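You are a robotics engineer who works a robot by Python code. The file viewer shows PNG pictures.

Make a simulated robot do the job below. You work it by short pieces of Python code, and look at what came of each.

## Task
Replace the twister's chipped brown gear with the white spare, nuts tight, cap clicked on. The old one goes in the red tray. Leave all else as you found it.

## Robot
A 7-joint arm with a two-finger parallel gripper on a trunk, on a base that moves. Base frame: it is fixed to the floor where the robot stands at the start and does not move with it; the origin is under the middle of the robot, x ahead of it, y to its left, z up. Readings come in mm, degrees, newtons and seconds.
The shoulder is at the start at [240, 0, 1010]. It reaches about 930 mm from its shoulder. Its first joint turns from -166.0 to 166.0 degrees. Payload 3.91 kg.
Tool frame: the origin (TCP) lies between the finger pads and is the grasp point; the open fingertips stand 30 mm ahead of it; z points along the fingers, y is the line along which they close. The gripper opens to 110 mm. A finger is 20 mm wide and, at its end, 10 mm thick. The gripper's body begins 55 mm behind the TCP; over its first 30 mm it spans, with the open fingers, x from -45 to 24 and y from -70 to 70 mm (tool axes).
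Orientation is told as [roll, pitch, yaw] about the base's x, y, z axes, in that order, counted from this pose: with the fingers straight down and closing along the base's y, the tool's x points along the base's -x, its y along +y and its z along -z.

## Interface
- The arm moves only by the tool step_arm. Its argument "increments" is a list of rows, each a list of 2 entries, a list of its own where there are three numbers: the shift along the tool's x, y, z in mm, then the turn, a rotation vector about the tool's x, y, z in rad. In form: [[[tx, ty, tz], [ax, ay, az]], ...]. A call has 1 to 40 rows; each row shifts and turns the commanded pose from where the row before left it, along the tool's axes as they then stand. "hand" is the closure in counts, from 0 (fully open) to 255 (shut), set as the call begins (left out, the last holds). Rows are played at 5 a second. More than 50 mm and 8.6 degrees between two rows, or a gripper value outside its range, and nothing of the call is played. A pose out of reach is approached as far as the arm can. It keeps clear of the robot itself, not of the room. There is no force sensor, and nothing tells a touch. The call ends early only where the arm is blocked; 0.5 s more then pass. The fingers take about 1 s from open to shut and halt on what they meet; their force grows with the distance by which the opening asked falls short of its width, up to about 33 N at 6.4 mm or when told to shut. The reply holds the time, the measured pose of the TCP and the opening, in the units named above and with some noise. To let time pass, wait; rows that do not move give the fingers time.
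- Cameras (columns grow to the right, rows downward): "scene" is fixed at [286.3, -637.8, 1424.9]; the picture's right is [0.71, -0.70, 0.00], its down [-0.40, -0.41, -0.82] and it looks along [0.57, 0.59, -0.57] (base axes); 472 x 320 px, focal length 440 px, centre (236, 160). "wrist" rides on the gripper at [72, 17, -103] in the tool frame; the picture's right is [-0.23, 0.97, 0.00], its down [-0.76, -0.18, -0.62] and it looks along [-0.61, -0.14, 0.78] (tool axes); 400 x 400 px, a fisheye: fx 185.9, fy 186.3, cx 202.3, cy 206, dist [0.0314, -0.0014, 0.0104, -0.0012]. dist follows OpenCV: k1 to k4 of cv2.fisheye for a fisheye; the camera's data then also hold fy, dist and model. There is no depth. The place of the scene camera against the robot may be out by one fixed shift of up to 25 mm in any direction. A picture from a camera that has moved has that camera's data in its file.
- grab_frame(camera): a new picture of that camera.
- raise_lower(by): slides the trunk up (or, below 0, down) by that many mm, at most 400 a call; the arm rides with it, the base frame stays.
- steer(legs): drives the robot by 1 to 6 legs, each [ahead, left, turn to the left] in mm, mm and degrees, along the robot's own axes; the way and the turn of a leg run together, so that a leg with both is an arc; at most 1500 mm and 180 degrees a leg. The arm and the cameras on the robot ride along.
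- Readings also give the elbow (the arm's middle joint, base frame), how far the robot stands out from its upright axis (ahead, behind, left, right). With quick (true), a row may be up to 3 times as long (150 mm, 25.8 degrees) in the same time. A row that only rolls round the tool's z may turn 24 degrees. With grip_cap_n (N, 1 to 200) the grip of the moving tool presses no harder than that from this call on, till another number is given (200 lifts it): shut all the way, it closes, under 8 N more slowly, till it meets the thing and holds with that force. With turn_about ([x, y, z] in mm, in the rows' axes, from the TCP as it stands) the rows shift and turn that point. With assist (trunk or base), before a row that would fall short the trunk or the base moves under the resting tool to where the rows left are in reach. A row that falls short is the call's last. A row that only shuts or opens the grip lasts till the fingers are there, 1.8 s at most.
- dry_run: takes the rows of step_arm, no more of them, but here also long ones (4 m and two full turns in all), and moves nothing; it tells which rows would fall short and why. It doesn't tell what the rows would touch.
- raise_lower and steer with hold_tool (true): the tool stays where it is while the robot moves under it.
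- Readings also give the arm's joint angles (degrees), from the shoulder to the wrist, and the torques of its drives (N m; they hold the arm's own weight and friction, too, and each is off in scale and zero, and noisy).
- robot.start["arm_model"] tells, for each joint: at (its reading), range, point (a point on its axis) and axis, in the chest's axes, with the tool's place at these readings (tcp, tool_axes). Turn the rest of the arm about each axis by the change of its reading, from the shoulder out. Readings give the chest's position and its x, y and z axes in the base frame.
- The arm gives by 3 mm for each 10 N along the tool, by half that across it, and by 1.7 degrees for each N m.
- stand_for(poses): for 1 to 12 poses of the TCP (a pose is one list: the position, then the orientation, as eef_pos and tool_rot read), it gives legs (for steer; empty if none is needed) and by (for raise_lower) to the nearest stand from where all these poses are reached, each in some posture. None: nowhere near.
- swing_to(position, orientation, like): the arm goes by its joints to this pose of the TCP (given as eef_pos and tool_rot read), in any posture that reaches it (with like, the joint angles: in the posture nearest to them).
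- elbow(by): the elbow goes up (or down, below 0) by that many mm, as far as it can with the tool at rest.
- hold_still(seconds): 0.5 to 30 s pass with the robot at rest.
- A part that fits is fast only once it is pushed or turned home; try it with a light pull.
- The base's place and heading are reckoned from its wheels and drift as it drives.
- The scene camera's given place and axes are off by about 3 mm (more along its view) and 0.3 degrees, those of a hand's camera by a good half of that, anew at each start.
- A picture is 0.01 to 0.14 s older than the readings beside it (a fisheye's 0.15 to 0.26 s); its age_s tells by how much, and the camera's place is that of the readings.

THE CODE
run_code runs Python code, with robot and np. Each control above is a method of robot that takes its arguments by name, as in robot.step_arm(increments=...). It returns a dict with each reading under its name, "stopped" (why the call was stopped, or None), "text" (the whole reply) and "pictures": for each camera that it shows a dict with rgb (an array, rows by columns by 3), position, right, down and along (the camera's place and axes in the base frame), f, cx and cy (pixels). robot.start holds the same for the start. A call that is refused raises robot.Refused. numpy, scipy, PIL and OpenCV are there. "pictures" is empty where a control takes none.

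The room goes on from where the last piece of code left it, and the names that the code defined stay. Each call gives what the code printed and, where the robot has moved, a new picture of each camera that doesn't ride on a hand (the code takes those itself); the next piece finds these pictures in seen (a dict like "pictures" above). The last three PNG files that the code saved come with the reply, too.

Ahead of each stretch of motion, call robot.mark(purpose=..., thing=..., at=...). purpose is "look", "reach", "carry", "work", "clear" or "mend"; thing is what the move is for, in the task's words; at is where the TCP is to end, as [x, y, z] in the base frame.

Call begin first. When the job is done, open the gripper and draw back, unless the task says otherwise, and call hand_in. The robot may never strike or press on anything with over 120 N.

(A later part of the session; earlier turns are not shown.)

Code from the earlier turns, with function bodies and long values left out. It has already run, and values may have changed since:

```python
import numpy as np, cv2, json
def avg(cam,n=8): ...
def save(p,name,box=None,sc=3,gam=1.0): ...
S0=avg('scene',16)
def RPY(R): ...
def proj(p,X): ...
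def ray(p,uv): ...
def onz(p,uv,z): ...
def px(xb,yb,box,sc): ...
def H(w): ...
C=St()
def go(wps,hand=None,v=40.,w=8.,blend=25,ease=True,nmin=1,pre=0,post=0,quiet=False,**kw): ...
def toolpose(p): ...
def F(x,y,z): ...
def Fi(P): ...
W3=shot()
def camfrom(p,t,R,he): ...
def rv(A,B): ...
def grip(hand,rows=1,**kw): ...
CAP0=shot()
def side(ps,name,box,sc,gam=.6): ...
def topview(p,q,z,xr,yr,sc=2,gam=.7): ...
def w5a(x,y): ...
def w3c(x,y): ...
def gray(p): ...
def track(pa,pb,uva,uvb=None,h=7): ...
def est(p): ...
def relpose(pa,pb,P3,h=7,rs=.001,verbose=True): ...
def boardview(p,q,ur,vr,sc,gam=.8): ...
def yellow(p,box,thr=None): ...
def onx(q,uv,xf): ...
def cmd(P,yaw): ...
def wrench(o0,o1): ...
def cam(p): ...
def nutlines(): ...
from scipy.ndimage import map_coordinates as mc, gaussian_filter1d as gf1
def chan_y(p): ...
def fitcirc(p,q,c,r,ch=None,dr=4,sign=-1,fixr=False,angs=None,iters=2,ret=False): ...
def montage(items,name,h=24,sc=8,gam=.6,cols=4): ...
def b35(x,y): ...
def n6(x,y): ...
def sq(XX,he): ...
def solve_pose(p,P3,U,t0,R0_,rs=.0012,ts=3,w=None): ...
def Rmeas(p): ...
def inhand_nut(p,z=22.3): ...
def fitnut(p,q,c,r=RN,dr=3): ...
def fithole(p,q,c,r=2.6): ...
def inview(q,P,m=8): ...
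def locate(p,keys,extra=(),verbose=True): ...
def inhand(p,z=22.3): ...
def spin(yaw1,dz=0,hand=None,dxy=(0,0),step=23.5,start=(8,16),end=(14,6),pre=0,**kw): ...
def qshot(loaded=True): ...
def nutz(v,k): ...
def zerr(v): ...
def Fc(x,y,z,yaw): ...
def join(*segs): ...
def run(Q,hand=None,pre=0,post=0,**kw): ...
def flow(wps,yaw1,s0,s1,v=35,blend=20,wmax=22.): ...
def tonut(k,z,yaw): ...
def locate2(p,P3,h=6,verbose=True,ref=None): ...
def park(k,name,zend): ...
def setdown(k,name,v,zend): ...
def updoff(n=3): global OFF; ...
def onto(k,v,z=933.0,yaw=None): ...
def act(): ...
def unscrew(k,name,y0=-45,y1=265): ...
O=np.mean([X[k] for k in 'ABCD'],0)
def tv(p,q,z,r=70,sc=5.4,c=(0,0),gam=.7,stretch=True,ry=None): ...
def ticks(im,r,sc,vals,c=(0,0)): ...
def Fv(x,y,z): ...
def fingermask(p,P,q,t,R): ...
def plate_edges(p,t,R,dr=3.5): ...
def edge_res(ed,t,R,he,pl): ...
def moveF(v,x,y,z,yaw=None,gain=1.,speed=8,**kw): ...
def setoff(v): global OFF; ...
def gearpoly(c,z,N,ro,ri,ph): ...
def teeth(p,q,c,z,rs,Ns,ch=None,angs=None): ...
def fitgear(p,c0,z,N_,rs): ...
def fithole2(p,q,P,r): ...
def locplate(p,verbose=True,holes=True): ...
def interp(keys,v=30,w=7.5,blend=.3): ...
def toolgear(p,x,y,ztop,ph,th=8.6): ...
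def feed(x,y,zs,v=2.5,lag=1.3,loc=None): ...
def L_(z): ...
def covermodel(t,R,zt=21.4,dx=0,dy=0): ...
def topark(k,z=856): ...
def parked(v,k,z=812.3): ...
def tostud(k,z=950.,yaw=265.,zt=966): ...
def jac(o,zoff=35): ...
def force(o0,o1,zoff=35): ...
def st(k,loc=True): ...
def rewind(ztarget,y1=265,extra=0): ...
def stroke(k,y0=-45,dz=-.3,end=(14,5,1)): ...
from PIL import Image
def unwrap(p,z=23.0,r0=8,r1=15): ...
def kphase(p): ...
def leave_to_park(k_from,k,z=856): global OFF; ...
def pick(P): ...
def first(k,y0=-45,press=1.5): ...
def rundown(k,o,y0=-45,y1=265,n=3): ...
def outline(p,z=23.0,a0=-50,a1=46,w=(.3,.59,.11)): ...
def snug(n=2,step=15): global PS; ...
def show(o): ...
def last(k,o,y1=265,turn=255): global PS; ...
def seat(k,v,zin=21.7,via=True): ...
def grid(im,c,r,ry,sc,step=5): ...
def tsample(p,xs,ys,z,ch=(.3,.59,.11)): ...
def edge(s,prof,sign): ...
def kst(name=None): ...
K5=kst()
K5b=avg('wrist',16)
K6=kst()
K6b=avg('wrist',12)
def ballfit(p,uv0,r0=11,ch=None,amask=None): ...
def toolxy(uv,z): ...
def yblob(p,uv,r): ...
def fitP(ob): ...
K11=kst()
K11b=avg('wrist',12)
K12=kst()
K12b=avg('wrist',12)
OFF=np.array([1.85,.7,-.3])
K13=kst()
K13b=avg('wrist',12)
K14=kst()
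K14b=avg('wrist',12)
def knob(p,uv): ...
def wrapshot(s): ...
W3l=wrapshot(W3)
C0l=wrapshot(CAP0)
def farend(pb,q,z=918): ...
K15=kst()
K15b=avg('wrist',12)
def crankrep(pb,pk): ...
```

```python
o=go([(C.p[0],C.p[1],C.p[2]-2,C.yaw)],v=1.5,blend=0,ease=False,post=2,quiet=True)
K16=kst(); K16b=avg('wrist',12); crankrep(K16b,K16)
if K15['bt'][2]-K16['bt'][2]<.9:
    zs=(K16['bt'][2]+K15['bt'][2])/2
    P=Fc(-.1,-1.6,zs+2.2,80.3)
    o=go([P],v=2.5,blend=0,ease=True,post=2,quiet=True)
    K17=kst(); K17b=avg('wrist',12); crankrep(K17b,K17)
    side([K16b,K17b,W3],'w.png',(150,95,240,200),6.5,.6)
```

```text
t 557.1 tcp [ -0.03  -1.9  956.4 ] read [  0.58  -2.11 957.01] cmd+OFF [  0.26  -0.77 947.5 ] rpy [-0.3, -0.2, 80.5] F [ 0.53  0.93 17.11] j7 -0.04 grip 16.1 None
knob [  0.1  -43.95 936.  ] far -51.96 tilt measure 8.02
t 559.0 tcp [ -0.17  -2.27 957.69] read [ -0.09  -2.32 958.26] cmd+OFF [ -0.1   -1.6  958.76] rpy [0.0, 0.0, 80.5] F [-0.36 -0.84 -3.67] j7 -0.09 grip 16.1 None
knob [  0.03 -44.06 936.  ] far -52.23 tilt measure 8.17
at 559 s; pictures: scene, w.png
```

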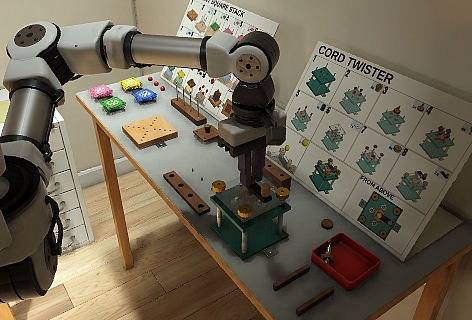

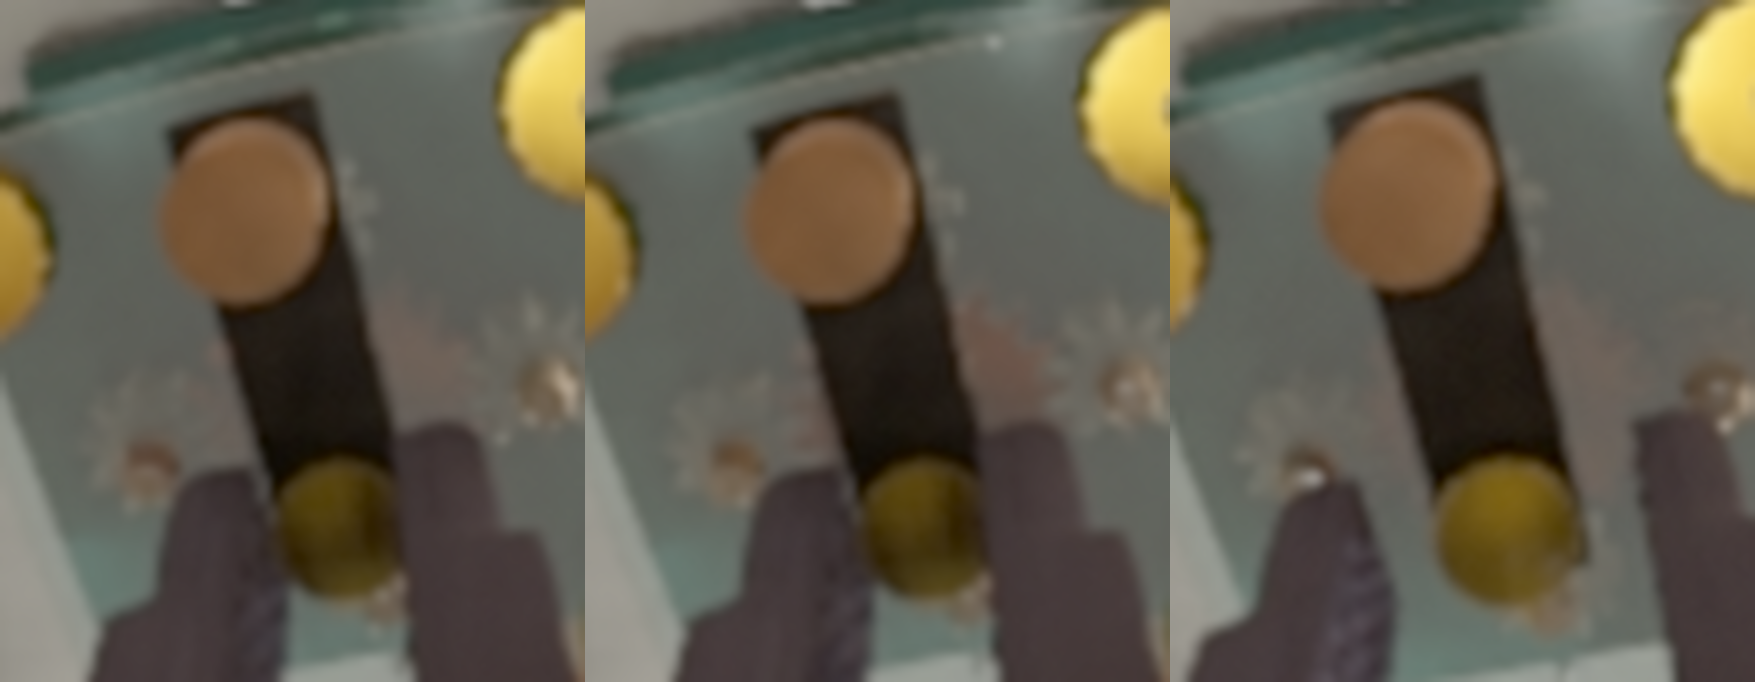

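```python
robot.mark(purpose='clear',thing='cap',at=list(F(-60,0,1060)))
o=go([Fc(-.1,-1.8,956.3,80.3)],v=2,blend=0,ease=False,post=1,quiet=True)
o=grip(H(42),rows=2,quiet=True)
K18=kst(); K18b=avg('wrist',16); crankrep(K18b,K18)
def capz(pb,pk,uv0=(202,176)):
    c=ballfit(pb,uv0,11.5); uv=c[0]; d=ray(pk['q'],uv); p0=pk['q']['position']; s_=np.dot(O[:2]-p0[:2],d[:2])/np.dot(d[:2],d[:2]); return c,Fi(p0+d*s_)
print('now',capz(K18b,K18)); print('start',capz(W3,W3l))
side([K18b,W3],'w.png',(130,80,280,220),6,.6)
```

```text
t 560.7 tcp [  0.09  -2.02 956.84] read [  1.26  -1.91 956.56] cmd+OFF [ -0.1  -1.8 956.3] rpy [-0.1, -0.1, 80.5] F [ 0.16 -0.01 -0.71] j7 -0.04 grip 42.1 None
knob [ -0.12 -46.16 936.  ] far -53.47 tilt measure 7.3
now ((array([203.35, 175.02]), np.float64(11.5), 37, 60), array([ -0.5 ,   0.11, 925.09]))
start ((array([202.18, 176.49]), np.float64(11.67), 41, 60), array([ -0.18,   0.04, 925.74]))
at 561 s; pictures: scene, w.png
```

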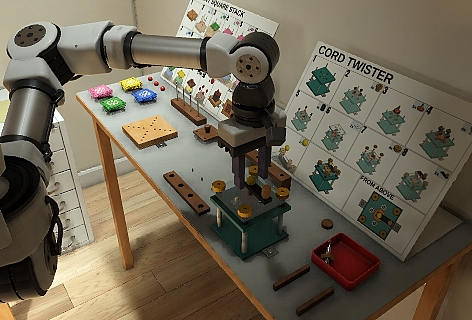

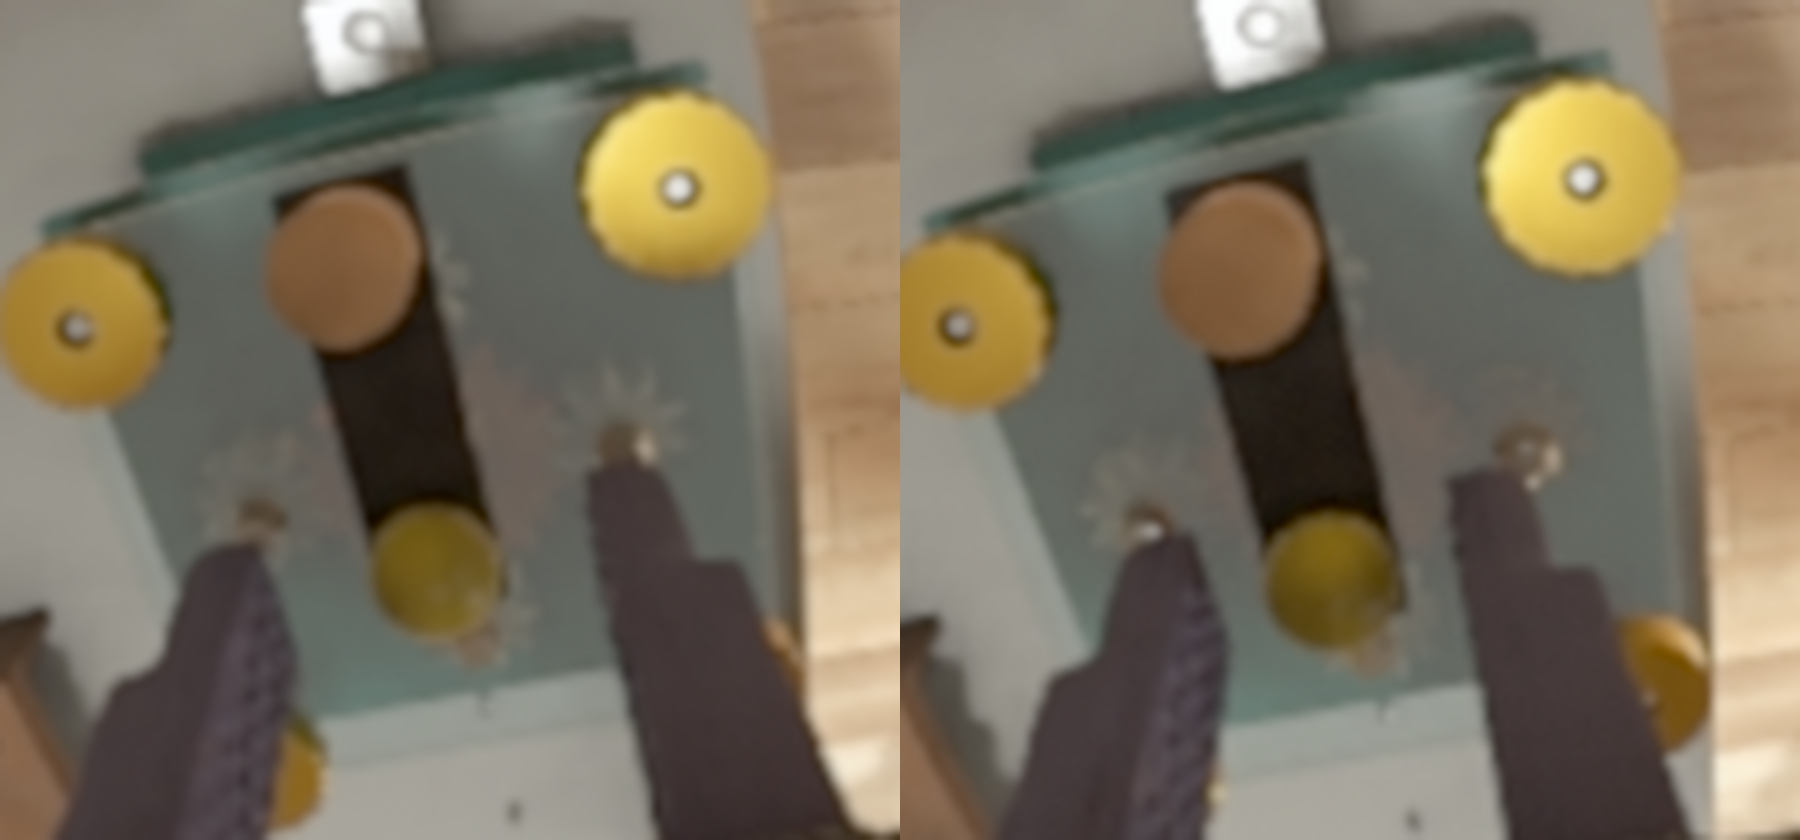

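```python
o=go([(C.p[0],C.p[1],1010,80.3),Fc(-70,10,1070,80.3)],v=30,blend=30,hand=0,post=2)
E=avg('wrist',10); Es=avg('scene',16)
save(E,'w.png',None,2.5,.8)
side([S0,Es],'s.png',(190,150,400,320),4.2,.7)
```

```text
t 562.6 pos [673.8, -177.6, 1069.9] rot [0.0, -0.1, 80.4] err [ 2.09  0.3  -0.4 ] [ 0.1  -0.02  0.1 ] grip 109.9 
   q [-67.8, 114.3, 58.7, 118.6, 53.0, 102.6, 37.5] tq [0.2, 11.97, -5.72, -4.26, -0.01, -0.06, -0.06] chest z 1011.2
at 563 s; pictures: scene, w.png, s.png
```

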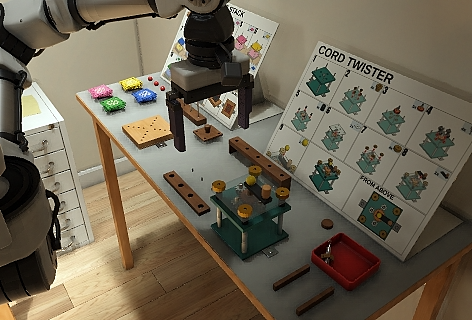

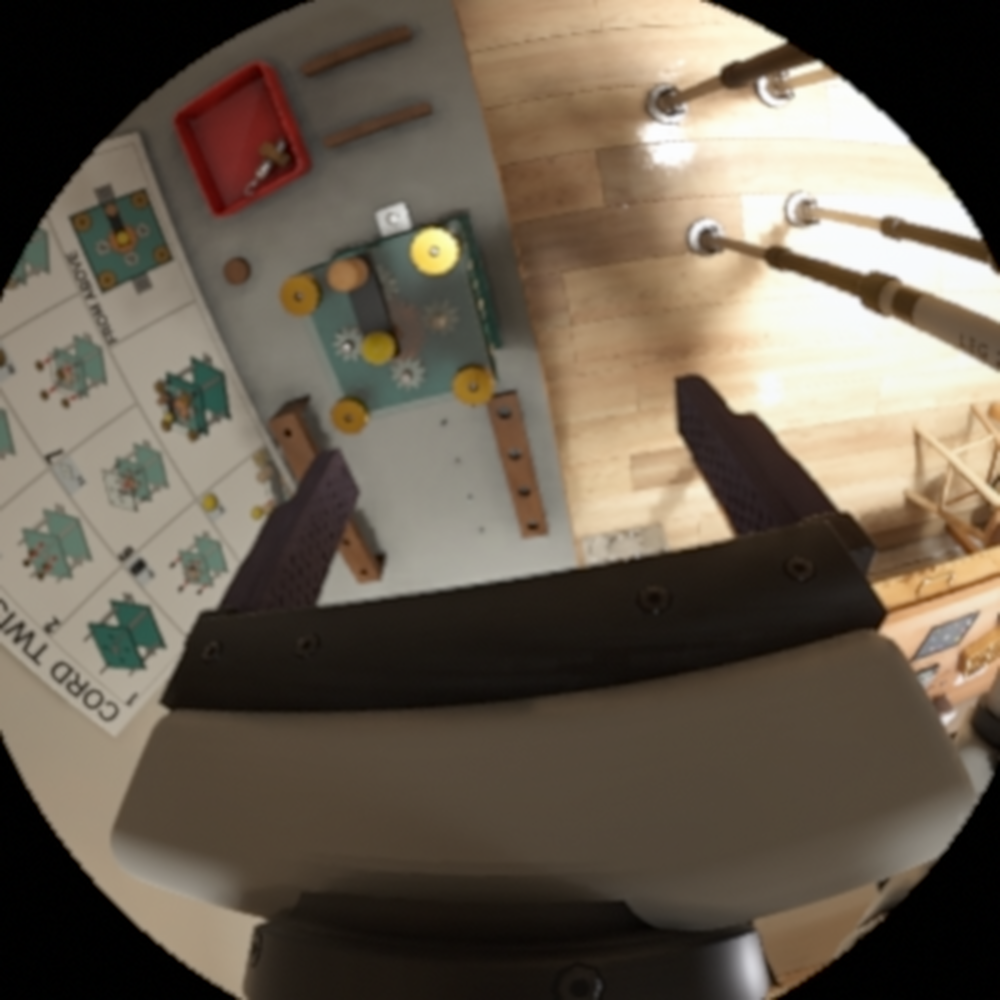

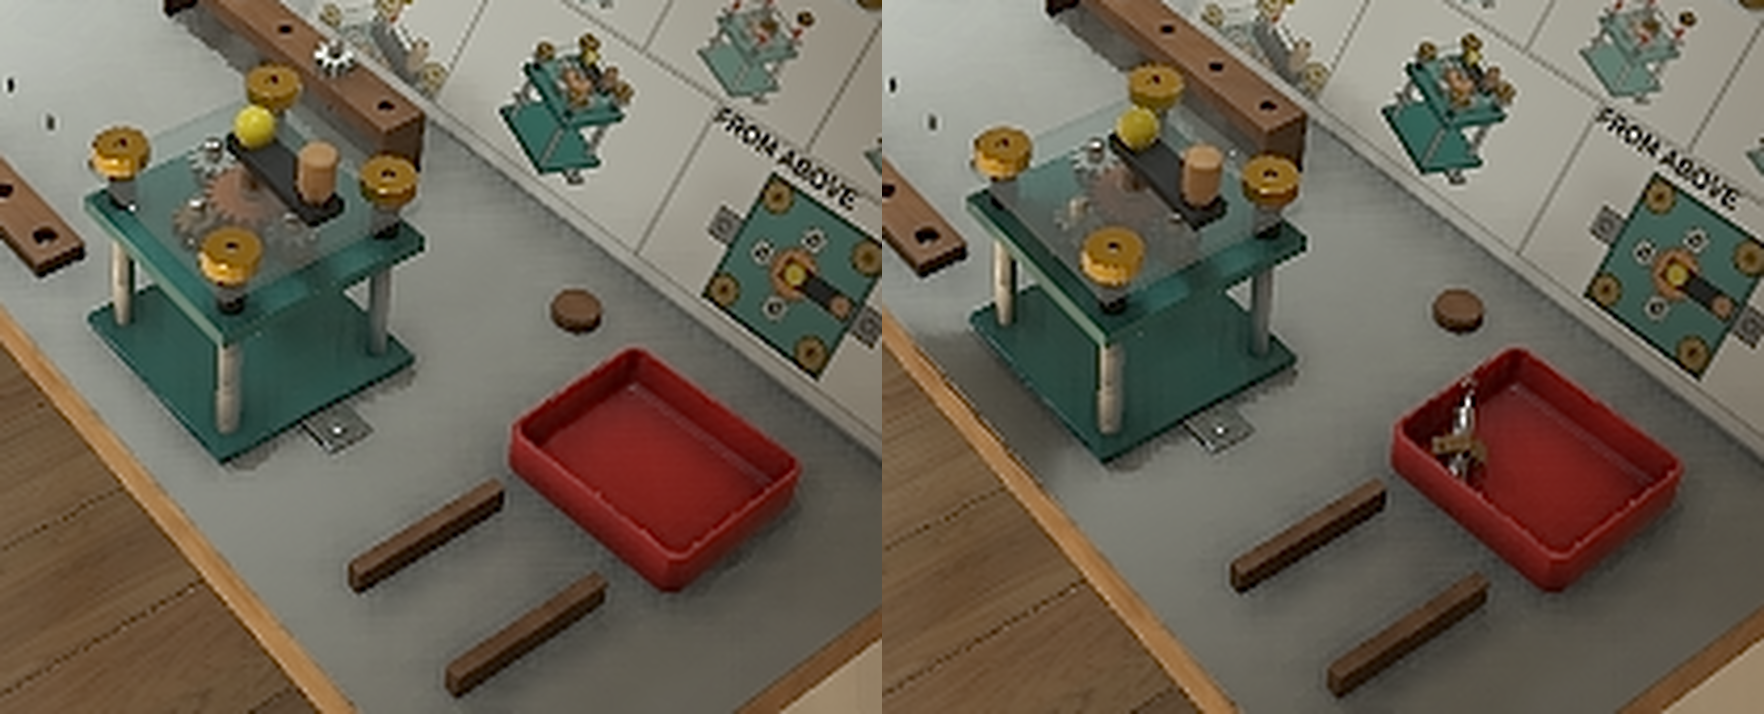

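```python
def cen(p,uv,r,f):
    im=np.asarray(p['rgb'],np.float32); m=f(im); x0,y0=int(uv[0]-r),int(uv[1]-r)
    s=cv2.resize(m[y0:y0+2*r+1,x0:x0+2*r+1],None,fx=10,fy=10,interpolation=cv2.INTER_CUBIC); c=s.shape[0]//2
    hi=np.percentile(s[c-25:c+25,c-25:c+25],60); b=(s>.5*hi).astype(np.uint8); nn,l,stt,ce=cv2.connectedComponentsWithStats(b); k=1+np.argmax(stt[1:,4])
    return np.array(px(ce[k][0],ce[k][1],(x0,y0),10))
fy=lambda im:(im[...,1]-im[...,2])-.75*(im[...,0]-im[...,2]); fo=lambda im:(im[...,0]-im[...,2])
for n,uv,r,f in (('cap',(250.7,180.2),7,fy),('A',(218.7,186.7),9,fo),('B',(255,170.5),9,fo),('C',(282.3,193),9,fo),('D',(245,211),9,fo),('disc',(327.3,224),8,fo)):
    a,b=cen(S0,uv,r,f),cen(Es,uv,r,f); print(n,np.round(a,2),np.round(b-a,2))
a=np.asarray(S0['rgb'],np.float32); b=np.asarray(Es['rgb'],np.float32)
Image.fromarray(np.hstack([cv2.resize(np.clip(255*(x.clip(0,255)/255)**.7,0,255).astype(np.uint8)[0:320,60:472],None,fx=2.2,fy=2.2,interpolation=cv2.INTER_CUBIC) for x in (a,b)])).save('s.png')
save(E,'w.png',(60,15,210,175),6.5,.7)
side([S0,Es],'t.png',(305,225,385,295),11,.7)
```

```text
cap [248.54 178.79] [0.4  0.46]
A [218.38 186.41] [ 0.1  -0.05]
B [254.2  172.31] [ 0.02 -0.13]
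C [282.92 192.45] [-0.06 -0.04]
D [244.79 210.87] [0.05 0.15]
disc [327.24 223.17] [-0.   -0.07]
at 563 s; pictures: s.png, w.png, t.png
```

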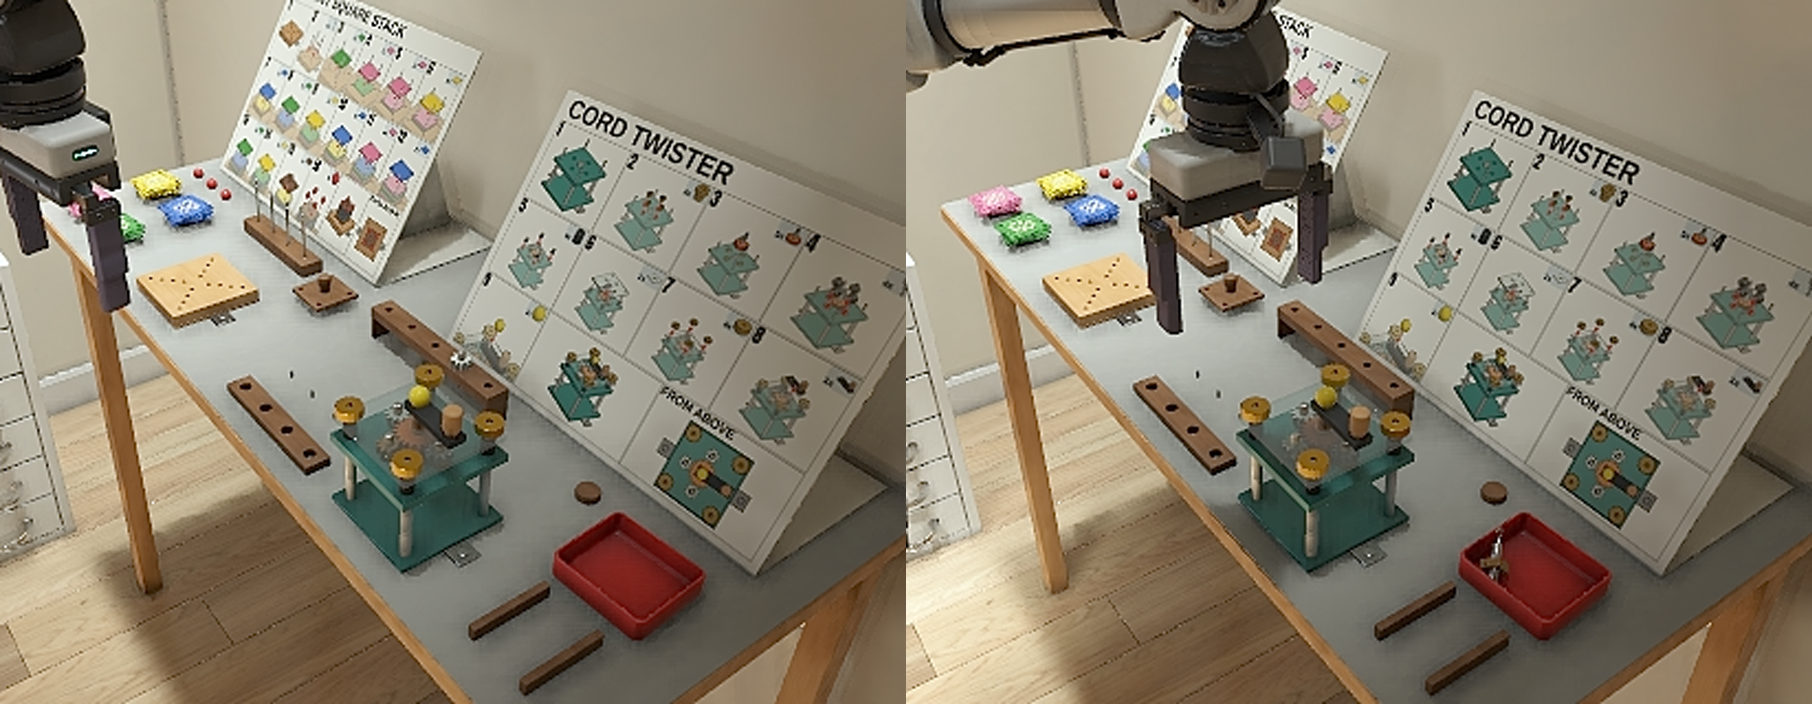

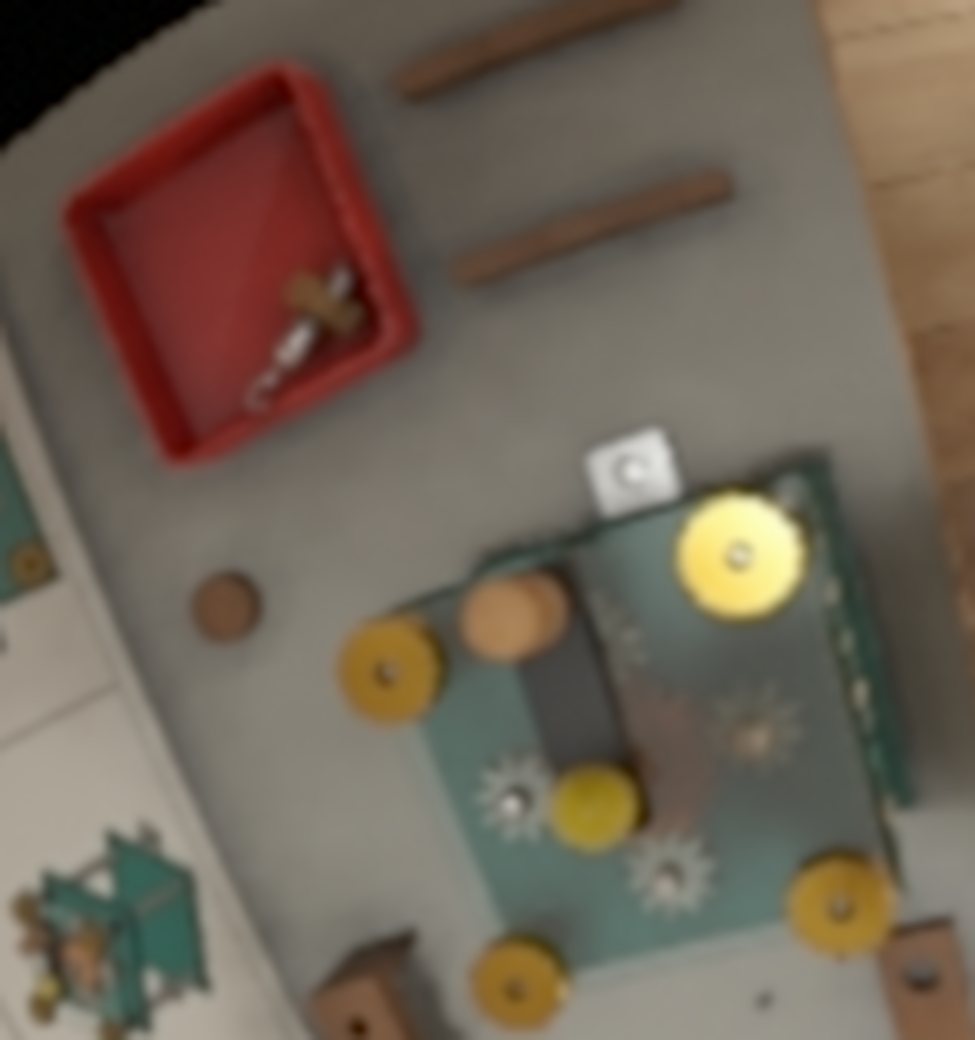

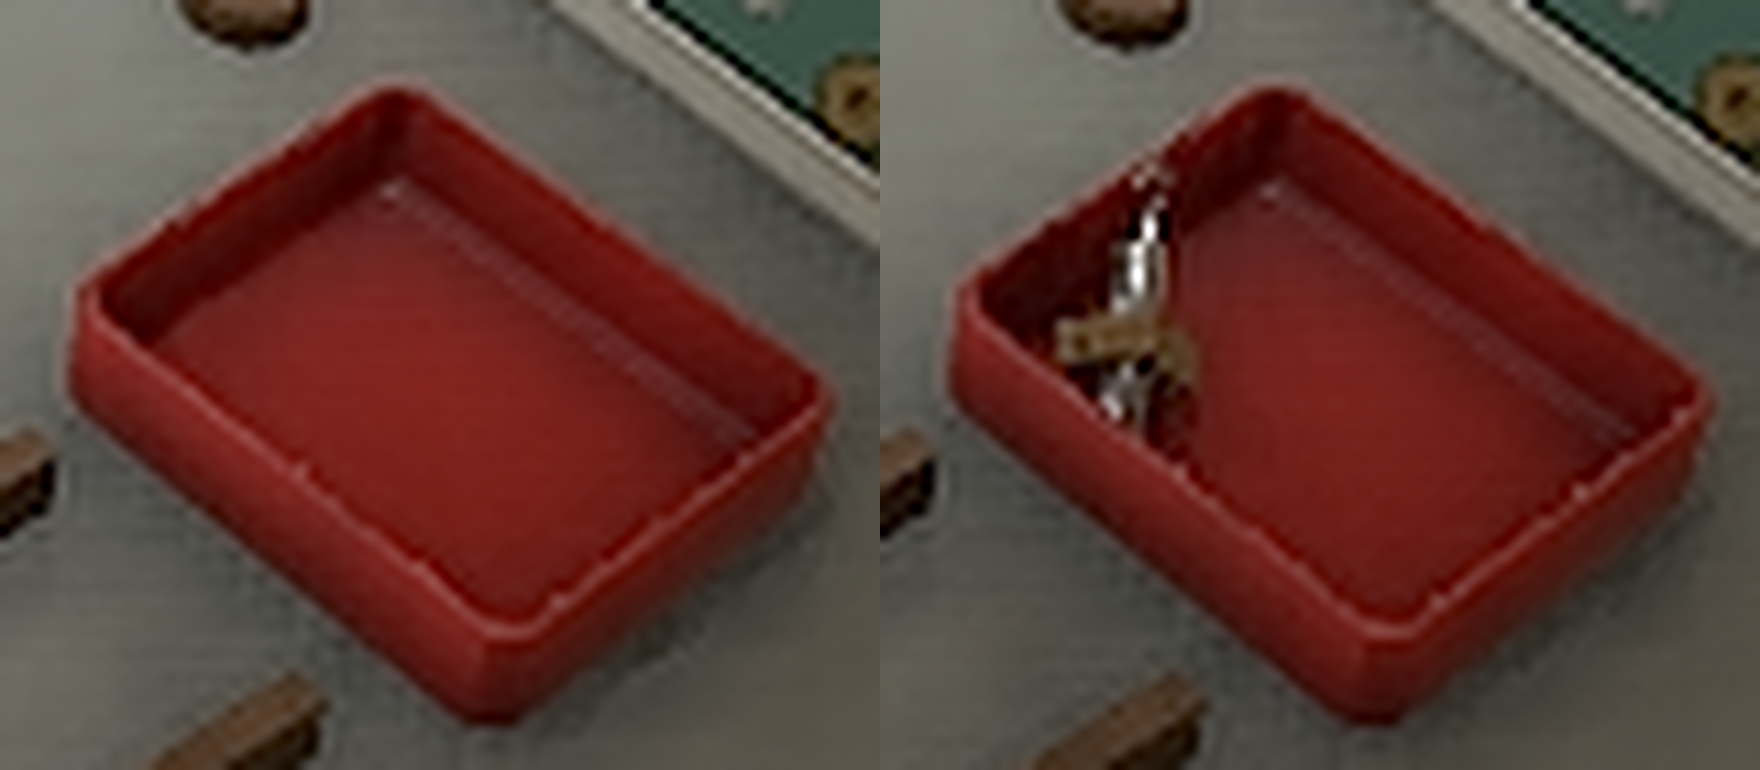

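Request:
hand_in()

```text
Handed in.
```

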